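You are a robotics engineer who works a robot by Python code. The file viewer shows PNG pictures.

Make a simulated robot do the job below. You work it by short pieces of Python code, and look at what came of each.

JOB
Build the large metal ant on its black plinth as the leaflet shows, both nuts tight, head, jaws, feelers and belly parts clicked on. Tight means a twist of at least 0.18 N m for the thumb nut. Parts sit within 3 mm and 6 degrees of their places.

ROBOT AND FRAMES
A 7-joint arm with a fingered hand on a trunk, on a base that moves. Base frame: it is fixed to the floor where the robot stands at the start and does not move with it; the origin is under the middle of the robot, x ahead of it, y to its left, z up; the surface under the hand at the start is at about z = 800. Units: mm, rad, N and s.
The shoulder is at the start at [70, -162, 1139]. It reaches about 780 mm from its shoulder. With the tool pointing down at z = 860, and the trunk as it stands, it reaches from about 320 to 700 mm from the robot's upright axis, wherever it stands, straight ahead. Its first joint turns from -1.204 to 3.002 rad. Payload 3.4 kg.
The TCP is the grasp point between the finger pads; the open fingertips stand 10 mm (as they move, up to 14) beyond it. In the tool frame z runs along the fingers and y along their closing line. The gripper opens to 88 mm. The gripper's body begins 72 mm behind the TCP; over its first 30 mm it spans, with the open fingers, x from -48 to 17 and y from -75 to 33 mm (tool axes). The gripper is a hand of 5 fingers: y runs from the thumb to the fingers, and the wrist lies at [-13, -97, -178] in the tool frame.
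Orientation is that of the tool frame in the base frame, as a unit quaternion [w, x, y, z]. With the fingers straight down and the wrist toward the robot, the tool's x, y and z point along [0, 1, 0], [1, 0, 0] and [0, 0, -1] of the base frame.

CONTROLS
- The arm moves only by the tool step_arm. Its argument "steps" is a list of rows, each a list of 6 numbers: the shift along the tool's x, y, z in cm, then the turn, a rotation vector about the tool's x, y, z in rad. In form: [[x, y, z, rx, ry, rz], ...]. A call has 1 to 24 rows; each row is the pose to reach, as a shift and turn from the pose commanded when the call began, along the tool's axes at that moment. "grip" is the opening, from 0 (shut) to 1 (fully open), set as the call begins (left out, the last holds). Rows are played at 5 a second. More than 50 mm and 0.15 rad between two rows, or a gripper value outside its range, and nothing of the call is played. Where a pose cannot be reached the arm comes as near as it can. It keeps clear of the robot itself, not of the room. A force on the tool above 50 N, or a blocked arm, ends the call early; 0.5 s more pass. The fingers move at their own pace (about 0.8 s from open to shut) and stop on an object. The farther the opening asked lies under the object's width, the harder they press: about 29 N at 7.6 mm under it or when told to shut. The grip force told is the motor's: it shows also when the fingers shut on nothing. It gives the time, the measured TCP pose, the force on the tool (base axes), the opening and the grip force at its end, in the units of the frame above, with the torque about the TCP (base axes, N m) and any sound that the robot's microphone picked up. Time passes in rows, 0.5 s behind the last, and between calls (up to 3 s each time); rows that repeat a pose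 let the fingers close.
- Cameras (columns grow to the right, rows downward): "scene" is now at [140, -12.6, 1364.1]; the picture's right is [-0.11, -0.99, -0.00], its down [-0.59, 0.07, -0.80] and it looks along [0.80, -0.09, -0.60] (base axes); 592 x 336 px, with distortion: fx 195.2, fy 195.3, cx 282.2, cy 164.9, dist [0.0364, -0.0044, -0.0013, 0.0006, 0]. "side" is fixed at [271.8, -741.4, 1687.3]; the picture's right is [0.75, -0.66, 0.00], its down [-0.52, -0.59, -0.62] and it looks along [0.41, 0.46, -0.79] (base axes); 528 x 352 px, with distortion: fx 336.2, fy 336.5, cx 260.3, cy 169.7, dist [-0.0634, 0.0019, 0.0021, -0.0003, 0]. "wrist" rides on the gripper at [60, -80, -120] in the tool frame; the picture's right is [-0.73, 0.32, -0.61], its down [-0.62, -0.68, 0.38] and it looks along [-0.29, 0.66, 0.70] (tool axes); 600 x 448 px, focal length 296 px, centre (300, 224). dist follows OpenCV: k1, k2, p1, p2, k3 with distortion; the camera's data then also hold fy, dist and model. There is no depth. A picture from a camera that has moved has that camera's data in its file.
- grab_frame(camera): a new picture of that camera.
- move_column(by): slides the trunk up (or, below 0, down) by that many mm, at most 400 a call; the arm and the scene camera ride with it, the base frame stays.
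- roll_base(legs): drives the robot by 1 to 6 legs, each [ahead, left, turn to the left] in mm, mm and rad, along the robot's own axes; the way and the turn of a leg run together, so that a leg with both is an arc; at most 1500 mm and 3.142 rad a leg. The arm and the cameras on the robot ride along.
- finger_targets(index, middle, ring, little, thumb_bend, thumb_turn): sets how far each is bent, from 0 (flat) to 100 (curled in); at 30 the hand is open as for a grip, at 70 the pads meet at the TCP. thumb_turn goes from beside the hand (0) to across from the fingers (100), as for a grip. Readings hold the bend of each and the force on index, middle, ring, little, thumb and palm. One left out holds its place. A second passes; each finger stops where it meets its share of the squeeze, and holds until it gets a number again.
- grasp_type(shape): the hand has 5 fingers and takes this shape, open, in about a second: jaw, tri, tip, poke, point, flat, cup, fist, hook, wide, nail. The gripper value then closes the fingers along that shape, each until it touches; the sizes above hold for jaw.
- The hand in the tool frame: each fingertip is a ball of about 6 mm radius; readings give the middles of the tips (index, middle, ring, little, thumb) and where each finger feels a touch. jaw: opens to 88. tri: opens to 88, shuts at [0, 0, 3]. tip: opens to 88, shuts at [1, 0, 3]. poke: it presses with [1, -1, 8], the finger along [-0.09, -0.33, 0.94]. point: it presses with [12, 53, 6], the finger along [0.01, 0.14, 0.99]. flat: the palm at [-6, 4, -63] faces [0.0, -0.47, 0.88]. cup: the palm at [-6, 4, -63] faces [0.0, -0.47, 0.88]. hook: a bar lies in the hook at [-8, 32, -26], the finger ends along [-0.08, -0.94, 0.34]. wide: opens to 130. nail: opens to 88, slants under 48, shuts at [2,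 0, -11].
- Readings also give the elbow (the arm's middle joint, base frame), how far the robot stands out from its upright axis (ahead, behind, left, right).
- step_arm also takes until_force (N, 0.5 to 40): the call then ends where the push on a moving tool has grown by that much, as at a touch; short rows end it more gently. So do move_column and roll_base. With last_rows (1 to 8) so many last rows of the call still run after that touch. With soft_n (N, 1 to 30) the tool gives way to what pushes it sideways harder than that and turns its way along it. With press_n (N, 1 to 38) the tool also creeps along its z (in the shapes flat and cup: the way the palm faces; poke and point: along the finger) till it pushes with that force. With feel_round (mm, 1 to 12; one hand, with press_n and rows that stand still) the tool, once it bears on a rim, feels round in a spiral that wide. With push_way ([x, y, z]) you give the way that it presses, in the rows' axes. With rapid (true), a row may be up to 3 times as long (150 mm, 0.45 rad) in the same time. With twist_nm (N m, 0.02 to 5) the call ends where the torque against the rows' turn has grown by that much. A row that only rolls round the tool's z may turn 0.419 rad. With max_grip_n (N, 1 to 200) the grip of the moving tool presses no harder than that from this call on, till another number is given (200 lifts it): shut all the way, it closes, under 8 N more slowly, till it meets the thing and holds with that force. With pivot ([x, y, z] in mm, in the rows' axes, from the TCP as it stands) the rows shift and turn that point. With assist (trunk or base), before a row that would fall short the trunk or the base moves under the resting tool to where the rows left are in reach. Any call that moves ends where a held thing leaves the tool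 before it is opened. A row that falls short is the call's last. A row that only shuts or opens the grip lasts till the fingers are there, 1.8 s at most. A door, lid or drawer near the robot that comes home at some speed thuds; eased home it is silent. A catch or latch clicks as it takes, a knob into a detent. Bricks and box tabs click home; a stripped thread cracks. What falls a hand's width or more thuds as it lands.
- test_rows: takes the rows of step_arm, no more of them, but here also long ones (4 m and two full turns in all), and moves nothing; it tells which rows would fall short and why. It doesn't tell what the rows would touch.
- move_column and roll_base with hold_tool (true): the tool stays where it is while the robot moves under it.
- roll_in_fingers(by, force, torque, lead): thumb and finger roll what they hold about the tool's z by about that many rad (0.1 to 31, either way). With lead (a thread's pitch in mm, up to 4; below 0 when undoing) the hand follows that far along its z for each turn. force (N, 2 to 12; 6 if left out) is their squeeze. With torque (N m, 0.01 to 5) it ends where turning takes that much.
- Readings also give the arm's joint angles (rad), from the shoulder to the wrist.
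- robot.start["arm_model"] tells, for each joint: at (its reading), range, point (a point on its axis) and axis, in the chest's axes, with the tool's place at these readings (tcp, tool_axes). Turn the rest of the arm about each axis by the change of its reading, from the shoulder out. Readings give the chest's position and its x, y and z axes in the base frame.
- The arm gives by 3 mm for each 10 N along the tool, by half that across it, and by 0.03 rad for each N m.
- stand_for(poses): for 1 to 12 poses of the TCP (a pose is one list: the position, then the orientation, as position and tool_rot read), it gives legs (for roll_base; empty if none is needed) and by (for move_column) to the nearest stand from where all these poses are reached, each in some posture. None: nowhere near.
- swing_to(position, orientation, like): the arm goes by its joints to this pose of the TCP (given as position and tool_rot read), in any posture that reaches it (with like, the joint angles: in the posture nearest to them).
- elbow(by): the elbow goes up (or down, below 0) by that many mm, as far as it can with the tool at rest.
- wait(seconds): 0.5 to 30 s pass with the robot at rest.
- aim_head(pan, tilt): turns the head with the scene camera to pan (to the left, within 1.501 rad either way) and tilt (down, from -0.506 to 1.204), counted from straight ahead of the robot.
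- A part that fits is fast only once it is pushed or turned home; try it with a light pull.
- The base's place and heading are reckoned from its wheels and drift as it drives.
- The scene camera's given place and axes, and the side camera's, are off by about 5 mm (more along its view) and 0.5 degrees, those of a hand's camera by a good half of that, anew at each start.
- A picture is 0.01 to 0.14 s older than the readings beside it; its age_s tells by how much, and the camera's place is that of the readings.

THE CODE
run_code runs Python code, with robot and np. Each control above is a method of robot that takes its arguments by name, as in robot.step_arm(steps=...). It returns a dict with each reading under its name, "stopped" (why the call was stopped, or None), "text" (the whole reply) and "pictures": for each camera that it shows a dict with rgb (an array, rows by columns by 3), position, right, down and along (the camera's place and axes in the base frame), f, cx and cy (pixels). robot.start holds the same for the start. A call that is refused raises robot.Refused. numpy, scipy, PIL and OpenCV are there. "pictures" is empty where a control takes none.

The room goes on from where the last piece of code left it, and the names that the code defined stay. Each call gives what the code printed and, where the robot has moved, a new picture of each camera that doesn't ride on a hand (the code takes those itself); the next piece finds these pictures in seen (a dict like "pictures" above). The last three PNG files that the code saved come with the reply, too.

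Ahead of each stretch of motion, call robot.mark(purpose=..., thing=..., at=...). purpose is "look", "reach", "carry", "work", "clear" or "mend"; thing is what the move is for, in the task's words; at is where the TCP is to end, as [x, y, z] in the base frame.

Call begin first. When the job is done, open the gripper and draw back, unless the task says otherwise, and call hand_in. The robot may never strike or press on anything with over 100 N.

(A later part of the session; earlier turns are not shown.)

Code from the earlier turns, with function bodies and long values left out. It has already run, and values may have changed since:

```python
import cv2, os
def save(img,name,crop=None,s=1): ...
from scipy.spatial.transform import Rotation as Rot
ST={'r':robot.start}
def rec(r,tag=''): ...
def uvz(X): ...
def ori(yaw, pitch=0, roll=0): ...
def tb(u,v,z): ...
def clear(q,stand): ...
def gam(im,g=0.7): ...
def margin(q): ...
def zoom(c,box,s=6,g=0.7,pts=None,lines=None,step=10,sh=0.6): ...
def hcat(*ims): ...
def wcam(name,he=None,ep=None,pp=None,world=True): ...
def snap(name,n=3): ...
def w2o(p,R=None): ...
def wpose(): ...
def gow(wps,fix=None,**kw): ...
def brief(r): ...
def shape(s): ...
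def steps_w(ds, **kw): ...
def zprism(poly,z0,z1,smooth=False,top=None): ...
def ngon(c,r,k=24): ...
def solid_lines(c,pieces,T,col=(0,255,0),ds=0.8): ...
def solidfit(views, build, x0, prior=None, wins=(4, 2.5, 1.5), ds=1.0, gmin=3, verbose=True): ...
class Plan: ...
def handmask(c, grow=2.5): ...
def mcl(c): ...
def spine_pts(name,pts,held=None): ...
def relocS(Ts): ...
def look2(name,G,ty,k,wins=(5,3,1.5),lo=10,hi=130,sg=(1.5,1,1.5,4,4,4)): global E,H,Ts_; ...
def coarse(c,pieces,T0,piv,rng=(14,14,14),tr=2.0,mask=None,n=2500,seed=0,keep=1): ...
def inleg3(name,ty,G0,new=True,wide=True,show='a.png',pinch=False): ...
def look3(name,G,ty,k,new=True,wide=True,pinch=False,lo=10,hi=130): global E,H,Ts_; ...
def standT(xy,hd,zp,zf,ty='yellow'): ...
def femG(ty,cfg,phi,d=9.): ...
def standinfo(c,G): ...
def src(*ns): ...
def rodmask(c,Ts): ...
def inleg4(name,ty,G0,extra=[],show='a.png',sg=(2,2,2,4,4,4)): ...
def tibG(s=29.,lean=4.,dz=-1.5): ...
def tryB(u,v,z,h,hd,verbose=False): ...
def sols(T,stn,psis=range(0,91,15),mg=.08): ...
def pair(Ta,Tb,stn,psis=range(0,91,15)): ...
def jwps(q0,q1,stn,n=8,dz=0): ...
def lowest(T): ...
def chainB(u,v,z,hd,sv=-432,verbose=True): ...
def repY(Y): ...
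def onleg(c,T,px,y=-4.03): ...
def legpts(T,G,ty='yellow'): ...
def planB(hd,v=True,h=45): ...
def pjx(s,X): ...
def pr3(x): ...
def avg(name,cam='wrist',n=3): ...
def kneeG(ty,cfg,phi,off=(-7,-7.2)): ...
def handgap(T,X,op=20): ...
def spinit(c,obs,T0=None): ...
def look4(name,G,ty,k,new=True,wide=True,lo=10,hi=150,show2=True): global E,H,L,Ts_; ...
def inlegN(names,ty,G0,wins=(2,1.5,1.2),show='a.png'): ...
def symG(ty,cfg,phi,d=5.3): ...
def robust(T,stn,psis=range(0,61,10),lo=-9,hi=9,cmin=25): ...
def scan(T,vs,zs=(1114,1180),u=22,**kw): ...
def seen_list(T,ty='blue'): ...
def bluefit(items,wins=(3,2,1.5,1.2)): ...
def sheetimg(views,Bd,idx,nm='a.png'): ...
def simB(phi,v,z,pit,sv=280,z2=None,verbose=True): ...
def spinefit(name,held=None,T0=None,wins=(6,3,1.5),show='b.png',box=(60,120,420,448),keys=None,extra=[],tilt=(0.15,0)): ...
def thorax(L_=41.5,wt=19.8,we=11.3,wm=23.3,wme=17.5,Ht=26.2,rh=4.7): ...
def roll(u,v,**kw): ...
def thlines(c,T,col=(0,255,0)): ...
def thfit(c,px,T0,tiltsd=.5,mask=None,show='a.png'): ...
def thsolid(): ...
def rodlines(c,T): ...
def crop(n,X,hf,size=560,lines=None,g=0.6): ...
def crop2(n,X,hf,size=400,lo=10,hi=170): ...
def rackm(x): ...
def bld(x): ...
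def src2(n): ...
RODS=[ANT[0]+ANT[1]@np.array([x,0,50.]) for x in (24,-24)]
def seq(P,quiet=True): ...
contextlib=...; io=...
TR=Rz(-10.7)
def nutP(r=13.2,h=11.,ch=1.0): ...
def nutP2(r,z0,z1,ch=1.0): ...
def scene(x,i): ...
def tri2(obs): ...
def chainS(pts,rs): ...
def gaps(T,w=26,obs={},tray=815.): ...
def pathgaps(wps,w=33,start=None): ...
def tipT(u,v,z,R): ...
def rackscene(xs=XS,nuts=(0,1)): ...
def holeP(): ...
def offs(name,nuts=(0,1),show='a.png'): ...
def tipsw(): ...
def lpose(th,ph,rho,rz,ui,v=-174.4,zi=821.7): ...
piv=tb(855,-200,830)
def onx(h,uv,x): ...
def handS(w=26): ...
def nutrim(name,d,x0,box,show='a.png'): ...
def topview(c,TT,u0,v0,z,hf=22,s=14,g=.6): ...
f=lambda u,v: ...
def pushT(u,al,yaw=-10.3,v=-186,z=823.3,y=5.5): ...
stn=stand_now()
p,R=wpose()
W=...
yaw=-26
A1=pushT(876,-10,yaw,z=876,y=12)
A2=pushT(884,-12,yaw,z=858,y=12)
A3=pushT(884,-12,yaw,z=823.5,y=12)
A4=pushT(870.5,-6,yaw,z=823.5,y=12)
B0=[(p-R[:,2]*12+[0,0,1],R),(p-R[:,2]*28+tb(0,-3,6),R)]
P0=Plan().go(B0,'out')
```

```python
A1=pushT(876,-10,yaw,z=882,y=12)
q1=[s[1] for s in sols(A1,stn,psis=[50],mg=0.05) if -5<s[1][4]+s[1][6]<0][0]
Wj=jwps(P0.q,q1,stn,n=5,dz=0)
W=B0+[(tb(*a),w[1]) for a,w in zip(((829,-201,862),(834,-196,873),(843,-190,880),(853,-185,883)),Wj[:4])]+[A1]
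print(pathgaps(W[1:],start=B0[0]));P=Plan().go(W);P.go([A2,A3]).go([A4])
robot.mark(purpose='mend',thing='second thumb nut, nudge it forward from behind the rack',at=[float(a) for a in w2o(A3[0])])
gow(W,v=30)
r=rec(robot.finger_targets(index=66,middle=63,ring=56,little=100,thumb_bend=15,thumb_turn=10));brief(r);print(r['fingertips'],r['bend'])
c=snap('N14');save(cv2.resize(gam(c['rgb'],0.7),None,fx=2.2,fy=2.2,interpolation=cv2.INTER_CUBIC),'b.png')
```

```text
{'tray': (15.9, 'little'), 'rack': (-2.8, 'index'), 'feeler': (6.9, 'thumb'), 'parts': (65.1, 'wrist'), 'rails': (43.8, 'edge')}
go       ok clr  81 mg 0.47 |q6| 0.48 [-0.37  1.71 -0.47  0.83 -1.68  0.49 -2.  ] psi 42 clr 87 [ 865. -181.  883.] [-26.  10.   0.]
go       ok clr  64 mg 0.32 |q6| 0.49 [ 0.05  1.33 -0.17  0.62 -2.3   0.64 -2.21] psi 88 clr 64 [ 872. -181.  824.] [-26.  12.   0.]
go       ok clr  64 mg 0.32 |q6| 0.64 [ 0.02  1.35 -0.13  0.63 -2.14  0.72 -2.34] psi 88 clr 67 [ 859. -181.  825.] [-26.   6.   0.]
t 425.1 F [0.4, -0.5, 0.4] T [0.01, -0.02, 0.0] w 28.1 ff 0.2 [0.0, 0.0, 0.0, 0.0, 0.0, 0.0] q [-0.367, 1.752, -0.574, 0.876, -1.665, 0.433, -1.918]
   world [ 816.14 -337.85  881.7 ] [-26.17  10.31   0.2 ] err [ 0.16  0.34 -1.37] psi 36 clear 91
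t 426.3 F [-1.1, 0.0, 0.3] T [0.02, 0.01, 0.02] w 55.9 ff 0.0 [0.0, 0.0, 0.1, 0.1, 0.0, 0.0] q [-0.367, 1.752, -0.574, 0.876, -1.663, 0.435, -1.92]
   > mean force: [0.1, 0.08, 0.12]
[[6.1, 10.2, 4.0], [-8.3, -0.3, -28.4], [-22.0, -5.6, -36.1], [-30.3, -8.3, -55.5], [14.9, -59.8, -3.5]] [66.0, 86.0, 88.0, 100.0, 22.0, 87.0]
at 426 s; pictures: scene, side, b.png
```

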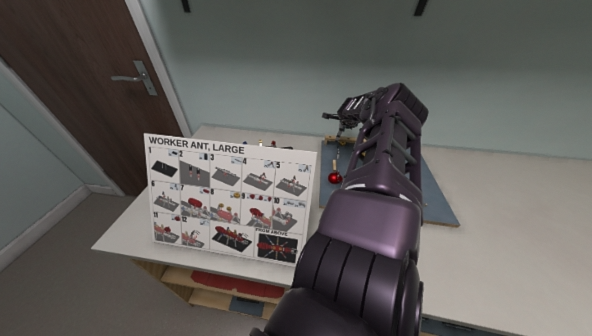

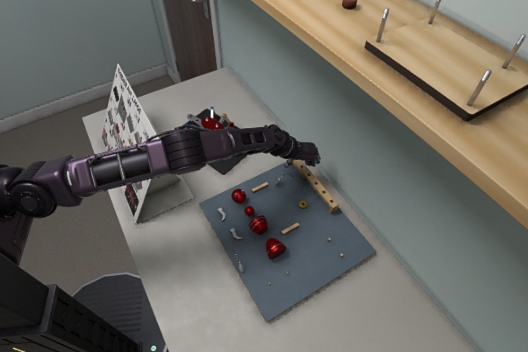

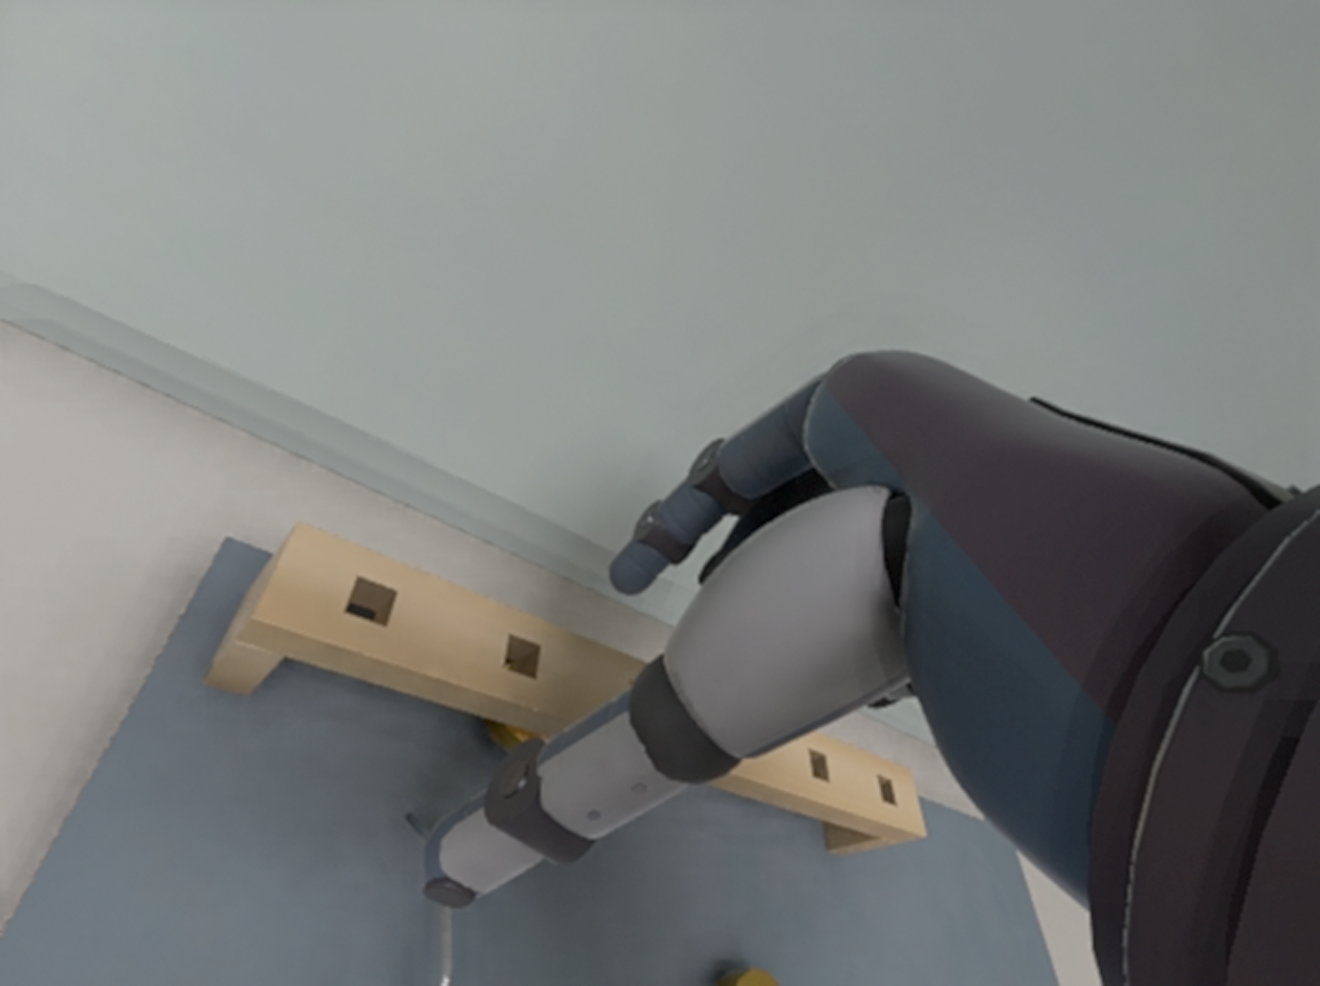

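```python
A1b=pushT(884,-12,yaw,z=876,y=12)
gow([A1b],fix=0,hold=2,max_grip_n=12);r=ST['r'];print(r['fingertips'],r['bend'])
c=snap('N15');save(cv2.resize(gam(c['rgb'],0.7),None,fx=2.2,fy=2.2,interpolation=cv2.INTER_CUBIC),'b.png')
p,R=wpose();print([uvz(p+R@np.array(t)).round(1) for t in r['fingertips']])
```

```text
t 427.9 F [-0.6, -0.2, -0.2] T [0.0, 0.02, 0.02] w 62.0 ff 0.0 [0.0, 0.0, 0.1, 0.0, 0.0, 0.1] q [-0.438, 1.682, -0.382, 0.812, -1.785, 0.478, -1.941]
   > mean force: [0.39, -0.22, -0.2]
   world [ 823.78 -339.36  876.8 ] [-25.89  11.87  -0.37] err [-0.03  0.31  0.16] psi 43 clear 84
[[6.1, 10.2, 4.0], [-8.0, 3.7, -16.9], [-23.0, 7.4, -19.2], [-30.3, -8.3, -55.5], [43.9, -55.0, -10.5]] [66.0, 78.0, 76.0, 100.0, 33.0, 63.0]
[array([ 884.5, -177.5,  874.9]), array([ 870.5, -188.2,  894.2]), array([ 869.6, -203.4,  897.3]), array([ 845.7, -204.3,  929.6]), array([ 830. , -123.4,  875.5])]
at 428 s; pictures: scene, side, b.png
```

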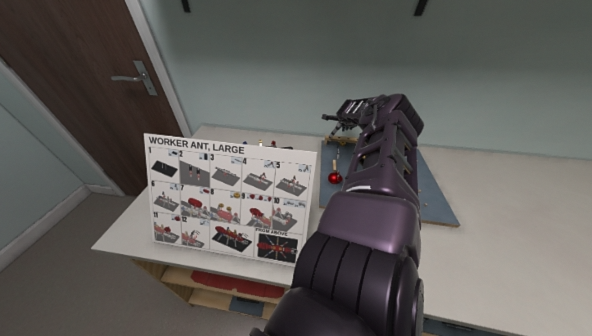

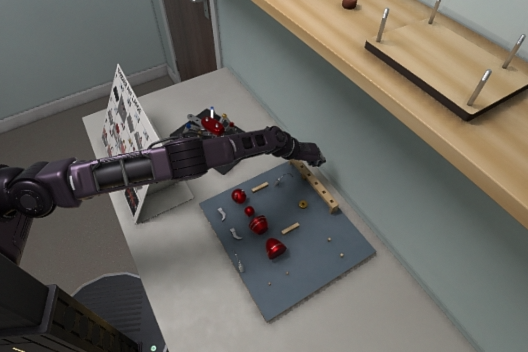

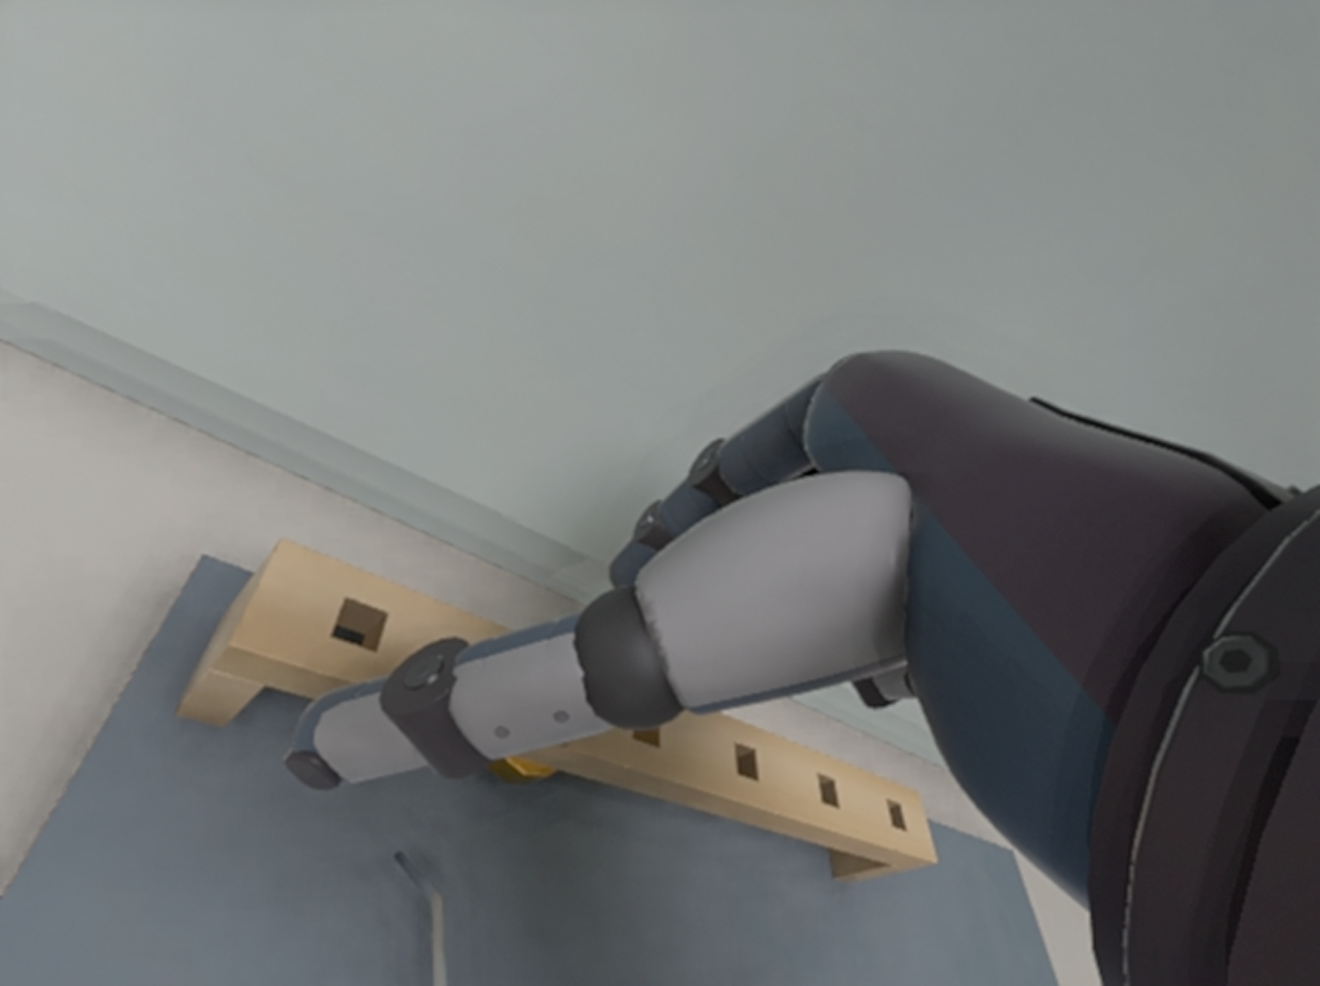

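```python
r=rec(robot.finger_targets(index=66,middle=63,ring=56,thumb_bend=30,thumb_turn=5));brief(r);print(r['fingertips'],r['bend'])
c=snap('N16');save(cv2.resize(gam(c['rgb'],0.7),None,fx=2.2,fy=2.2,interpolation=cv2.INTER_CUBIC),'b.png')
p,R=wpose();print([uvz(p+R@np.array(t)).round(1) for t in r['fingertips']])
```

```text
t 429.2 F [-0.2, -0.3, 0.0] T [0.0, 0.0, 0.0] w 73.7 ff 0.0 [0.0, 0.0, 0.0, 0.1, 0.1, 0.1] q [-0.438, 1.684, -0.382, 0.812, -1.785, 0.478, -1.941]
   > mean force: [-0.02, -0.28, -0.08]
[[6.1, 10.2, 4.0], [-7.9, 5.1, -6.7], [-22.7, 11.0, -10.1], [-30.3, -8.3, -55.5], [69.2, -43.7, -25.5]] [66.0, 74.0, 71.0, 100.0, 30.0, 39.0]
[array([ 884.5, -177.5,  875. ]), array([ 873.9, -189. ,  884.6]), array([ 874.9, -204.6,  889.2]), array([ 845.7, -204.3,  929.7]), array([ 844.4, -101. ,  892.4])]
at 429 s; pictures: scene, side, b.png
```

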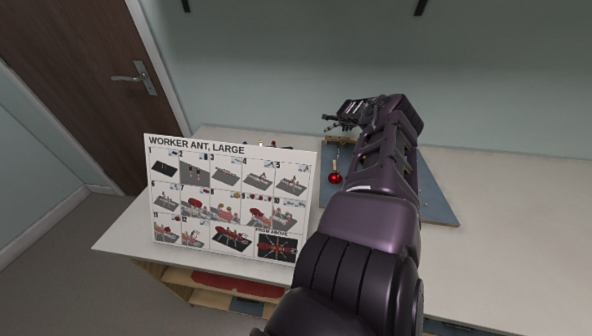

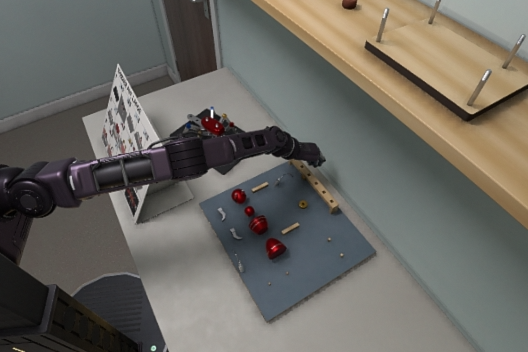

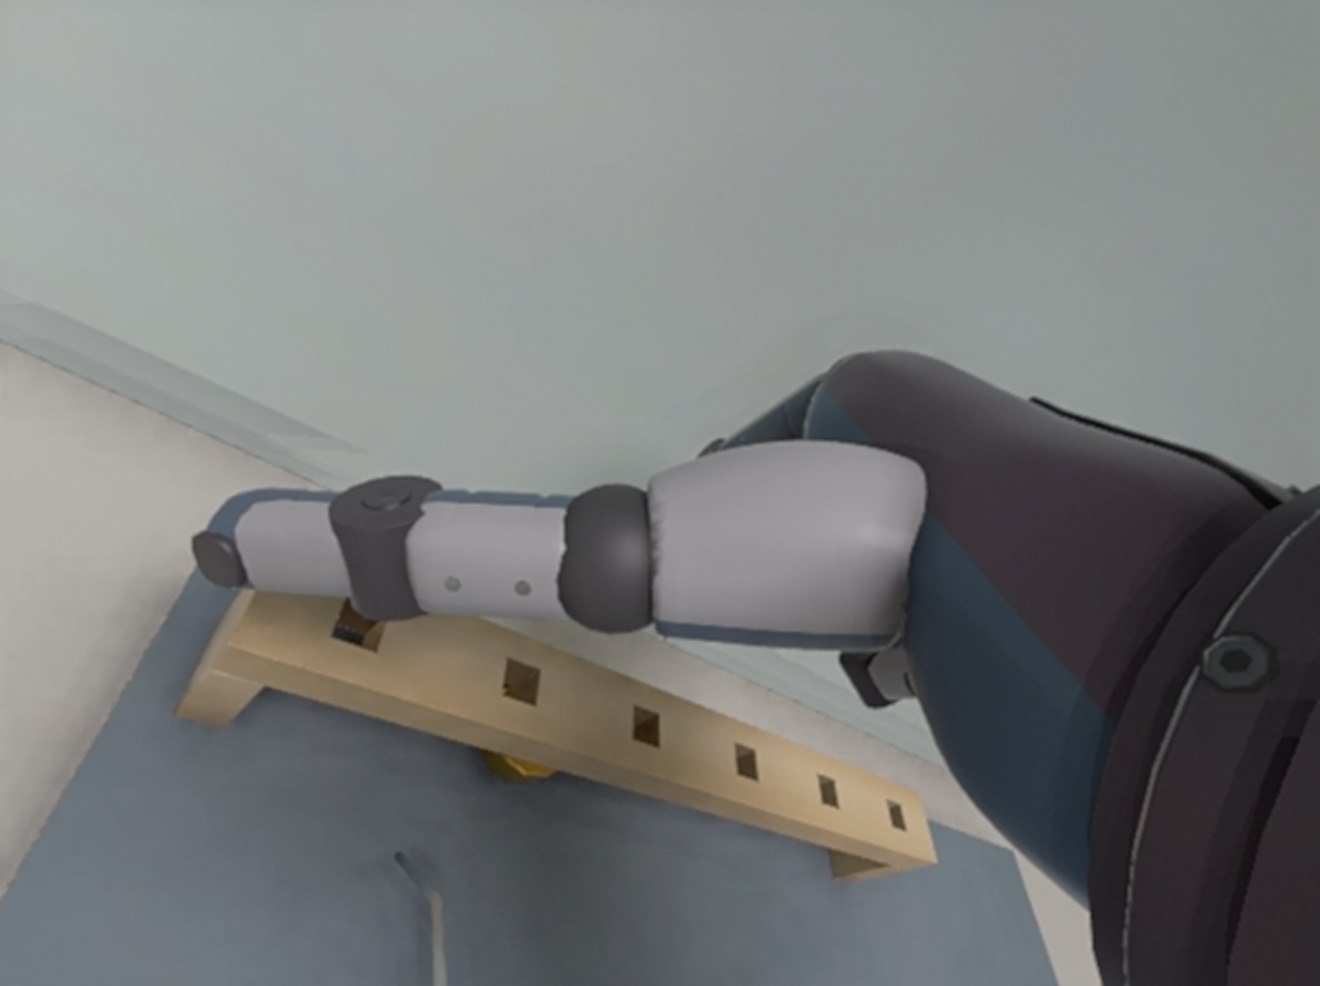

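```python
r=rec(robot.wait(seconds=1.5));brief(r);print(r['fingertips'],r['bend'])
c=snap('N17');save(cv2.resize(gam(c['rgb'],0.7),None,fx=2.2,fy=2.2,interpolation=cv2.INTER_CUBIC),'b.png')
p,R=wpose();print([uvz(p+R@np.array(t)).round(1) for t in r['fingertips']])
```

```text
t 430.7 F [-0.3, 1.0, -0.4] T [0.0, -0.01, 0.01] w 94.7 ff 0.0 [0.0, 0.1, 0.0, 0.0, 0.1, 0.0] q [-0.438, 1.682, -0.382, 0.812, -1.785, 0.478, -1.941]
   > mean force: [0.18, -0.1, 0.0]
[[6.1, 10.2, 4.0], [-9.0, 13.3, 2.0], [-22.8, 20.5, -0.2], [-29.2, -7.8, -56.2], [87.9, -28.9, -55.8]] [66.0, 65.0, 58.0, 100.0, 30.0, 10.0]
[array([ 884.5, -177.5,  875. ]), array([ 883.1, -192.7,  877.7]), array([ 885.8, -207.7,  881.5]), array([ 846.4, -203.3,  930.5]), array([857.3, -84.9, 925. ])]
at 431 s; pictures: scene, side, b.png
```

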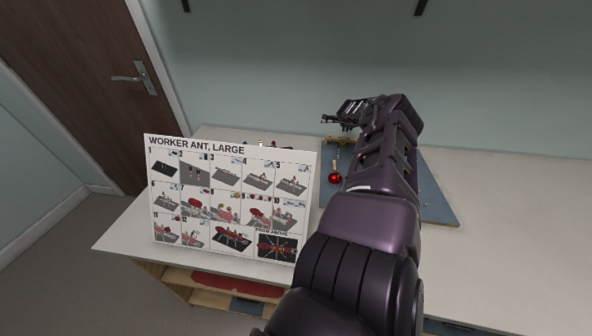

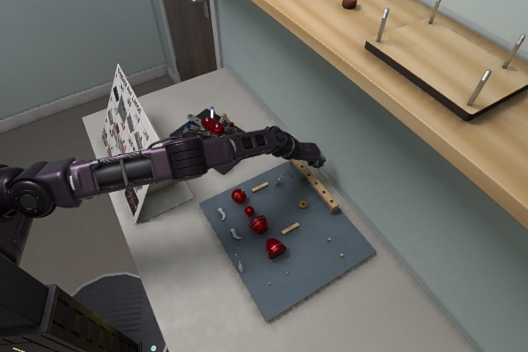

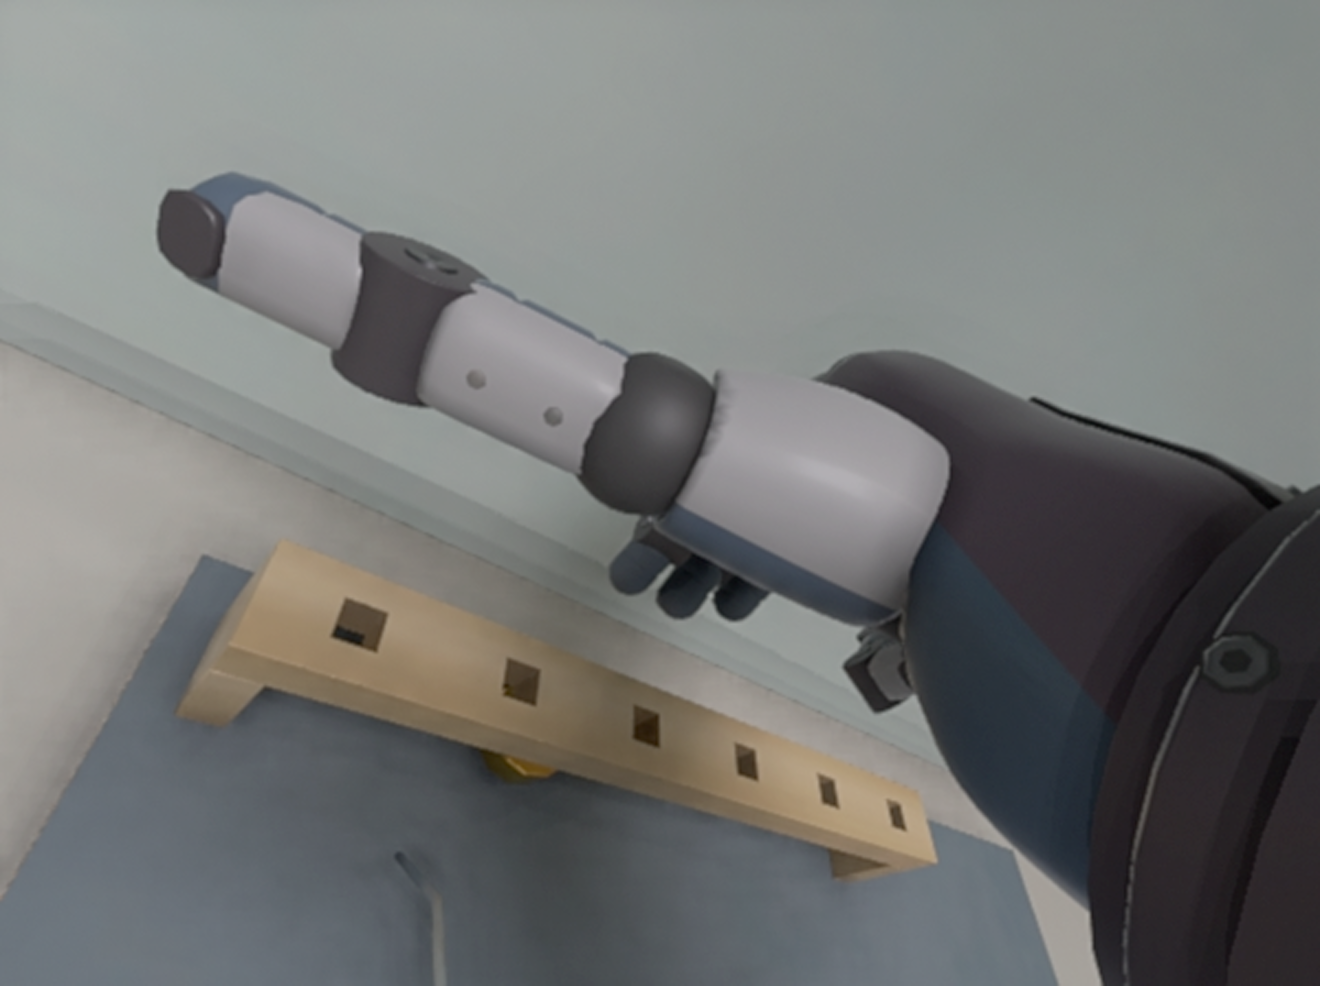

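```python
c=wcam('N17');P_=rackscene(nuts=())+holeP()
def B(d):
    R=Rot.from_rotvec(np.radians(d[3:6])).as_matrix();return [(P_,(piv-R@piv+tb(*d[:3]),R@TR))]
d=solidfit([(c,[np.array([[370,280],[600,280],[600,448],[440,448],[410,335],[380,330]],np.float32)])],B,np.zeros(6),lambda d:d/np.array([3,3,3,.25,.25,.3]),wins=(5,3,2,1.5))
L=solid_lines(c,*B(d)[0])+solid_lines(c,[zprism(ngon((862.5,-186.3),12.8,24),817.6,827.1,smooth=True)],B(d)[0][1],col=(255,0,255))
save(zoom(c,(70,230,440,410),3.6,lines=L,step=20),'a.png')
```

```text
solidfit n [1033] median 0.14 
  x [-0.26  0.09 -0.25 -0.2   0.27 -0.19] 
  sd [0.1  0.09 0.14 0.09 0.16 0.04]
at 431 s; pictures: a.png
```

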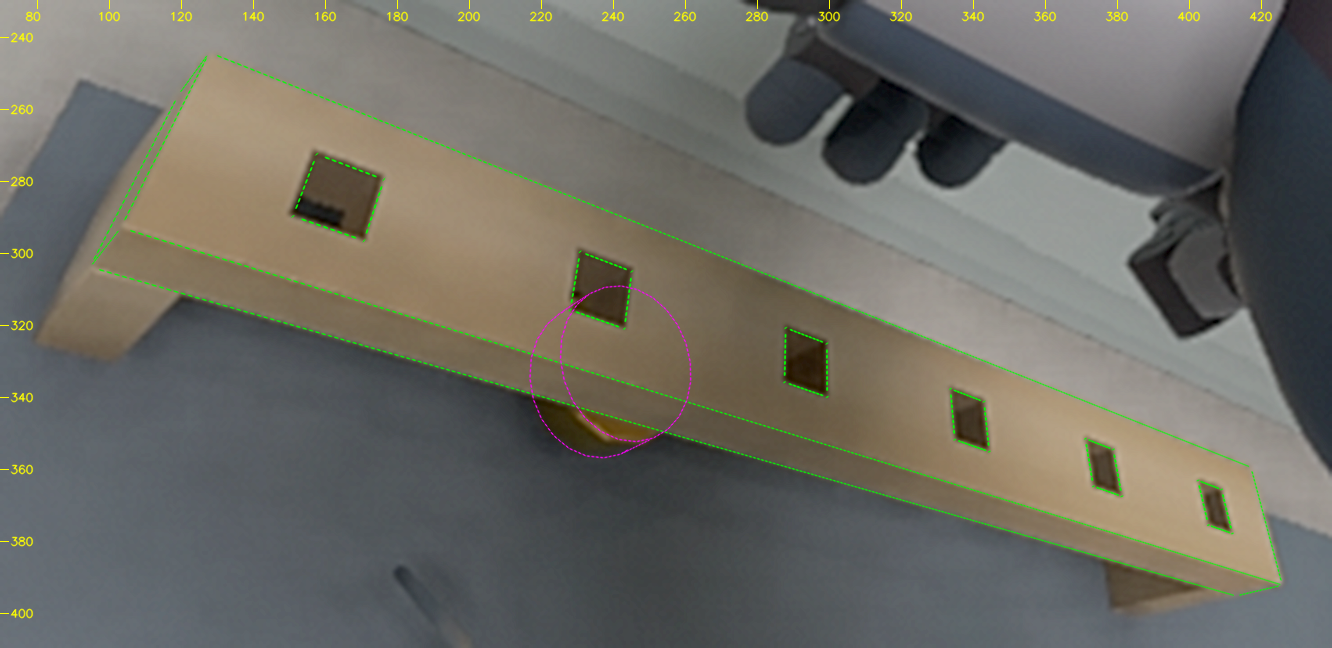

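```python
def idxT(u,v,z,al): R=ori(yaw,-al,0);return (tb(u,v,z)-R@np.array([5.8,10.4,3.7]),R)
W=[idxT(884.3,-178,850,-12),idxT(884,-178,823.0,-12)];W2=[idxT(870.3,-180.5,823.0,-6)]
P=Plan().go(W).go(W2)
r=gow(W,fix=0,v=12,until_force=4);print(r['stopped'],r['fingertips'])
if not r['stopped']:
    robot.mark(purpose='mend',thing='second thumb nut, push it forward',at=[float(a) for a in w2o(W2[0][0])])
    r=gow(W2,fix=0,v=5,w=0.04,until_force=4)
p,R=wpose();print([uvz(p+R@np.array(t)).round(1) for t in r['fingertips']])
c=snap('N18');save(cv2.resize(gam(c['rgb'],0.7),None,fx=2.2,fy=2.2,interpolation=cv2.INTER_CUBIC),'b.png')
```

```text
go       ok clr  65 mg 0.33 |q6| 0.49 [ 0.05  1.33 -0.17  0.63 -2.3   0.63 -2.2 ] psi 87 clr 65 [ 872. -181.  824.] [-26.  12.  -0.]
go       ok clr  65 mg 0.33 |q6| 0.64 [-0.    1.35 -0.13  0.63 -2.13  0.71 -2.34] psi 86 clr 69 [ 858. -183.  826.] [-26.   6.   0.]
t 433.5 F [-0.9, -0.2, 0.8] T [-0.01, -0.01, -0.01] w 97.9 ff 0.0 [0.0, 0.0, 0.0, 0.0, 0.0, 0.0] q [-0.066, 1.372, -0.183, 0.688, -2.262, 0.62, -2.107]
   world [ 822.6  -339.99  823.3 ] [-25.86  12.31  -0.1 ] err [-0.62 -0.52 -1.16] psi 80 clear 73
None [[6.1, 10.2, 4.0], [-9.4, 13.4, 2.4], [-23.4, 20.8, -0.6], [-27.0, -7.0, -57.6], [89.8, -26.5, -62.3]]
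t 435.1 F [-0.4, 1.4, 0.1] T [0.05, -0.03, 0.02] w 98.0 ff 0.3 [0.2, 0.0, 0.0, 0.0, 0.0, 0.1] q [-0.075, 1.393, -0.148, 0.658, -2.053, 0.695, -2.304]
   world [ 810.7  -340.29  827.2 ] [-26.07   5.51   0.01] err [ 1.21 -0.86  1.61] psi 81 clear 74
[array([ 871.6, -180.8,  824.2]), array([ 870.4, -196.5,  826.1]), array([ 873.5, -211.9,  829.8]), array([ 840.6, -206.6,  883.9]), array([852.4, -88.7, 886.7])]
at 435 s; pictures: scene, side, b.png
```

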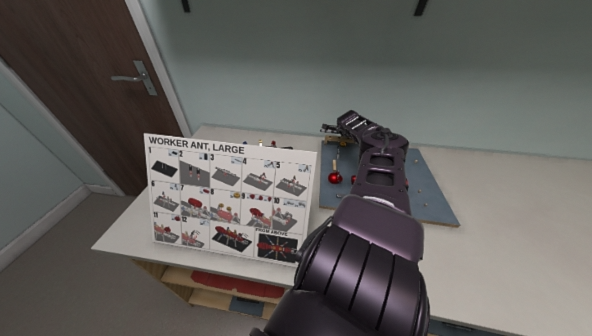

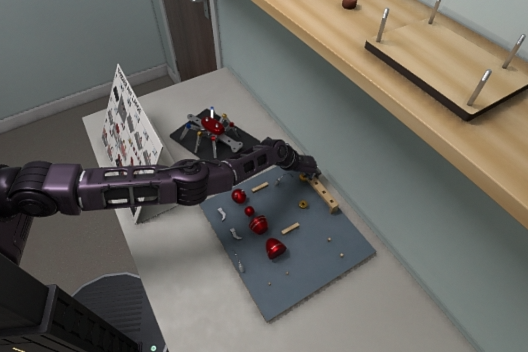

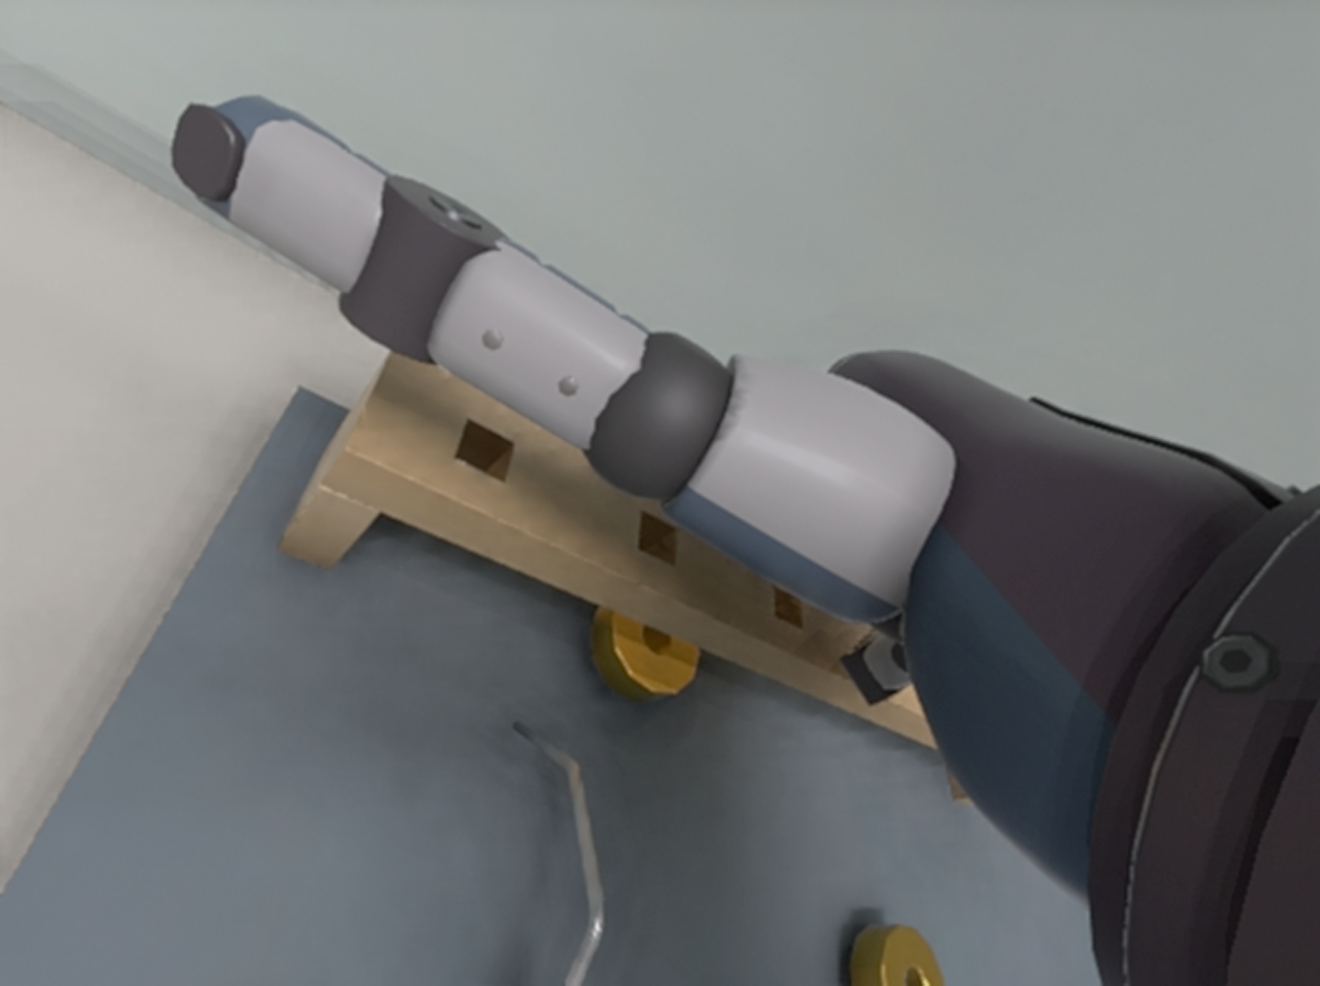

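```python
r=steps_w([tb(-1.5,-1,-.8),tb(-3,-2.2,-1.2),tb(-4.5,-3.5,-1.2)],until_force=3.5)
p,R=wpose();print([uvz(p+R@np.array(t)).round(1) for t in r['fingertips']])
c=snap('N19')
MK=[np.array([[60,30],[130,30],[330,150],[600,150],[600,448],[440,448],[415,330],[380,325],[380,285],[295,235],[260,215],[150,150],[70,90]],np.float32)]
def B2(x):
    R=Rot.from_rotvec(np.radians(x[3:6])).as_matrix();return [(P_+[zprism(ngon(x[6:8],12.75,24),818,827.1,smooth=True),zprism(ngon(x[8:10],12.75,24),818,827.1,smooth=True)],(piv-R@piv+tb(*x[:3]),R@TR))]
x0=np.r_[np.zeros(6),850,-190,793,-271];x=solidfit([(c,MK)],B2,x0,lambda x:(x-x0)/np.array([3,3,3,.25,.25,.3,5,5,5,5]),wins=(6,4,2,1.5))
save(zoom(c,(110,150,450,448),3.3,lines=solid_lines(c,*B2(x)[0]),step=20),'a.png')
```

```text
t 436.6 F [4.8, -0.5, -1.2] T [0.0, 0.09, -0.01] w 98.7 ff 2.5 [4.5, 0.0, 0.1, 0.0, 0.0, 0.0] q [-0.23, 1.433, -0.113, 0.716, -1.995, 0.665, -2.232]
   > touch: [[3.7, 17.0, -15.2], -, -, -, -]
   > stopped in row 3: the force on the tool changed by as much as was asked; the commanded pose now lies on the row's line, as far along as the tool got
   moved [-3.89 -0.4  -2.7 ] world [ 806.81 -340.68  824.5 ] [-25.98   5.4    0.07] clear 81
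[array([ 868.2, -184.6,  822.8]), array([ 866.7, -197.6,  823.4]), array([ 869.8, -213. ,  827. ]), array([ 837. , -207.8,  881.2]), array([848.6, -89.9, 884.1])]
solidfit n [460] median 0.26 
  x [  -0.78   -0.4     1.14    0.01    0.09   -0.11  850.35 -186.74  793.86 -269.63] 
  sd [0.21 0.1  0.28 0.17 0.2  0.13 0.15 0.22 0.25 0.6 ]
at 437 s; pictures: scene, side, a.png
```

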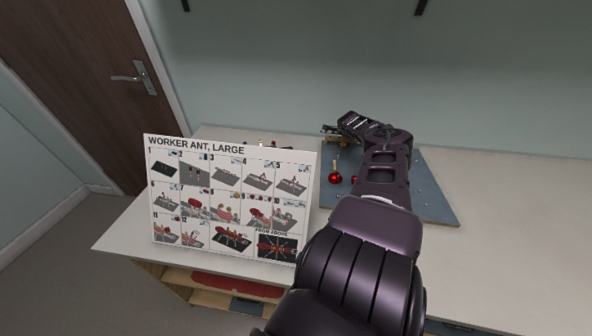

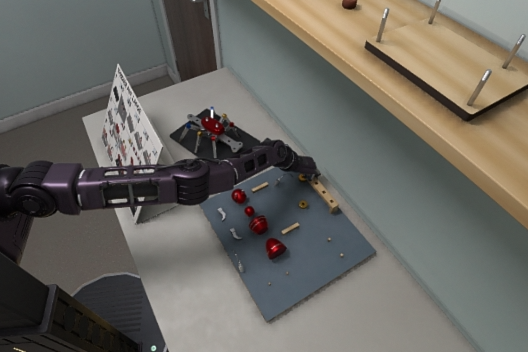

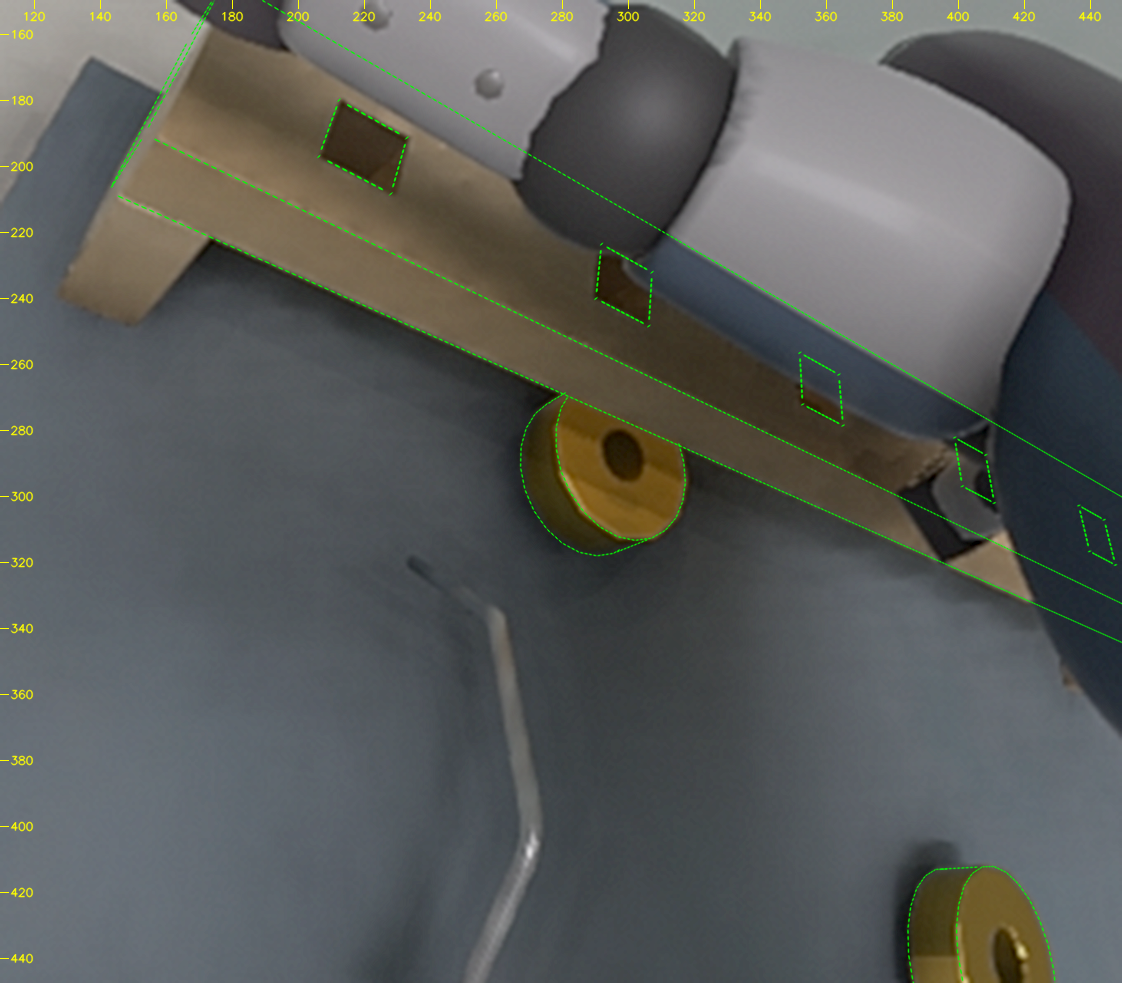

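```python
NU1=x[6:8].copy();NU2=x[8:10].copy()
p,R=wpose()
W=[idxT(881,-183,825,-10),idxT(882,-186,868,-10),(tb(845,-222,893),ori(-32,5,0)),(tb(800,-262,880),ori(-39,0,0))]
for yw in (-40.5,-10.5):
  W[-1]=(W[-1][0],ori(yw+1));P=Plan().go(W,'over');P.go([(tb(*NU2,828),ori(yw))],'pick')
  for y2 in (-10,5,20): P.copy().go([(tb(*NU2,880),ori(yw)),(RODS[1]+[20,-130,50],ori(y2-10)),(RODS[1]+[0,0,30],ori(y2)),(RODS[1],ori(y2))],'rod%d'%y2)
```

```text
over     ok clr  77 mg 0.39 |q6| 0.40 [-0.13  1.9  -1.16  1.04 -1.07  0.4  -2.09] psi 15 clr 120 [ 800. -262.  880.] [-40.   0.  -0.]
pick     ok clr 104 mg 0.67 |q6| 0.33 [-0.25  1.79 -1.09  0.99 -1.17  0.33 -1.96] psi 13 clr 104 [ 794. -270.  828.] [-41.  -0.   0.]
rod-10   ok clr  39 mg 0.10 |q6| 0.20 [-0.84  2.47 -0.15  1.54 -1.65  0.55 -1.24] psi 17 clr 39 [678. 151. 898.] [-10.  -0.  -0.]
rod5     ok clr  44 mg 0.10 |q6| 0.07 [-0.8   2.46 -0.24  1.58 -1.81  0.34 -1.31] psi 15 clr 44 [678. 151. 898.] [ 5. -0.  0.]
rod20    ok clr  53 mg 0.10 |q6| 0.06 [-0.75  2.37 -0.25  1.57 -1.89  0.2  -1.53] psi 19 clr 53 [678. 151. 898.] [20. -0.  0.]
over     ok clr  77 mg 0.10 |q6| 0.34 [ 1.36  1.9  -1.84  0.96 -1.39  0.6  -2.9 ] psi 64 clr 156 [ 800. -262.  880.] [-10.   0.  -0.]
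pick     ok clr 148 mg 0.10 |q6| 0.50 [ 1.62  1.87 -2.17  0.91 -1.38  0.5  -2.9 ] psi 61 clr 148 [ 794. -270.  828.] [-11.   0.  -0.]
rod-10   ok clr  38 mg 0.10 |q6| 0.51 [-0.91  2.08  0.38  1.54 -1.96  1.   -1.39] psi 53 clr 38 [678. 151. 898.] [-10.  -0.  -0.]
rod5     ok clr   7 mg 0.10 |q6| 0.51 [ 1.29  1.35 -1.4   1.58 -2.24  1.21 -1.88] psi 88 clr 7 [678. 151. 898.] [ 5. -0. -0.]
rod20    ok clr  15 mg 0.10 |q6| 0.51 [ 1.3   1.41 -1.43  1.57 -2.14  1.02 -2.17] psi 86 clr 15 [678. 151. 898.] [20. -0. -0.]
at 437 s; pictures: none, as the robot has not moved
```

```python
W[-1]=(tb(*NU2,868),ori(-40.5))
robot.mark(purpose='reach',thing='first thumb nut',at=[float(a) for a in w2o(tb(*NU2,828))])
gow(W,v=30,max_grip_n=9)
shape('tip')
c=snap('N20');save(cv2.resize(gam(c['rgb'],0.7),None,fx=2.2,fy=2.2,interpolation=cv2.INTER_CUBIC),'b.png')
```

```text
t 439.0 F [1.5, -0.7, 0.5] T [0.0, 0.01, -0.03] w 97.4 ff 0.1 [0.0, 0.0, 0.1, 0.0, 0.0, 0.0] q [-0.138, 1.922, -1.227, 1.108, -1.107, 0.323, -1.983]
   world [ 729.19 -411.87  868.5 ] [-40.65   0.41   0.07] err [-0.8   0.49  0.5 ] psi 11 clear 122
tip 85.5 [[1.2, 47.5, 3.2], [-7.4, -3.0, -39.3], [-21.4, -6.5, -46.0], [-30.2, -6.6, -52.2], [4.2, -50.8, 1.0]]
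at 440 s; pictures: scene, side, b.png
```

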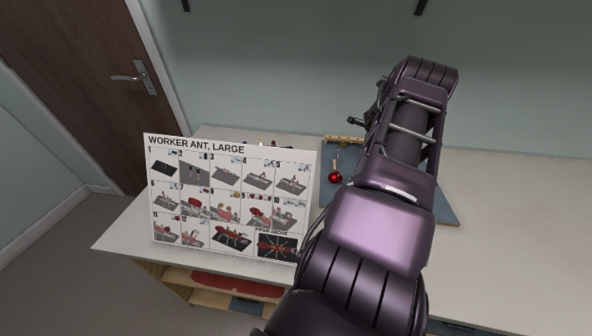

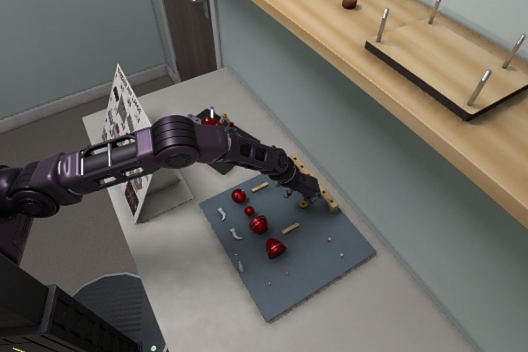

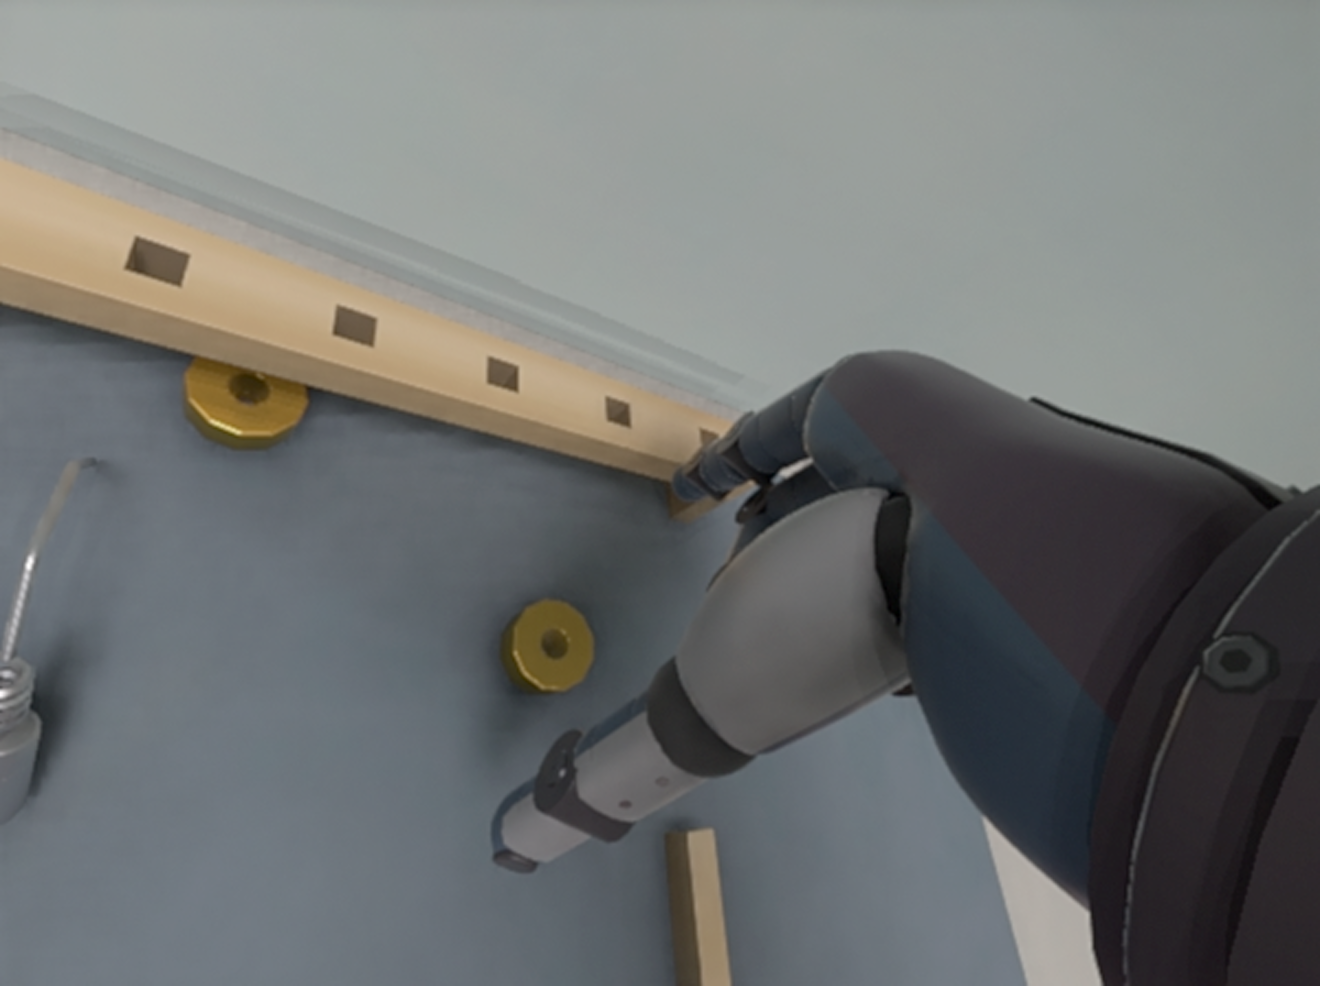

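```python
c=wcam('N20')
def gon(cx,cy,r,a,k=12): t=np.radians(a)+np.arange(k)*2*np.pi/k;return np.c_[cx+r*np.cos(t),cy+r*np.sin(t)]
def nutM(cx,cy,a,z1,r=12.9,h=9.3,rh=4.4): return [zprism(gon(cx,cy,r,a),z1-h,z1),zprism(ngon((cx,cy),rh,20),z1-.01,z1+.35,smooth=True)]
def B3(x):
    R=Rot.from_rotvec(np.radians(x[3:6])).as_matrix();return [(P_+nutM(*x[6:9],x[12],x[13],x[14])+nutM(*x[9:12],x[12],x[13],x[14]),(piv-R@piv+tb(*x[:3]),R@TR))]
x0=np.r_[np.zeros(6),850.3,-186.7,0,793.9,-269.6,15,827.1,12.9,9.3];x=solidfit([(c,handmask(c))],B3,x0,lambda x:(x-x0)/np.array([3,3,3,.25,.25,.3,3,3,15,3,3,15,.5,.5,1]),wins=(5,3,2,1.5))
L=solid_lines(c,*B3(x)[0]);save(hcat(zoom(c,(215,260,285,330),9,lines=L),zoom(c,(75,145,145,215),9,lines=L)),'a.png')
Tt=B3(x)[0][1];X2=Tt[0]+Tt[1]@np.r_[x[9:11],x[12]];print(uvz(X2),uvz(wpose()[0]))
```

```text
solidfit n [952] median 0.16 
  x [   1.24    0.78    0.03    0.05    0.31   -0.09  850.41 -186.86   -0.89  793.53 -270.58   15.59  827.01   13.09    8.36] 
  sd [0.18 0.07 0.21 0.14 0.17 0.11 0.33 0.1  1.32 0.19 0.34 1.89 0.49 0.08 0.31]
[ 794.64 -269.7   827.38] [ 792.99 -269.83  868.8 ]
at 440 s; pictures: a.png
```

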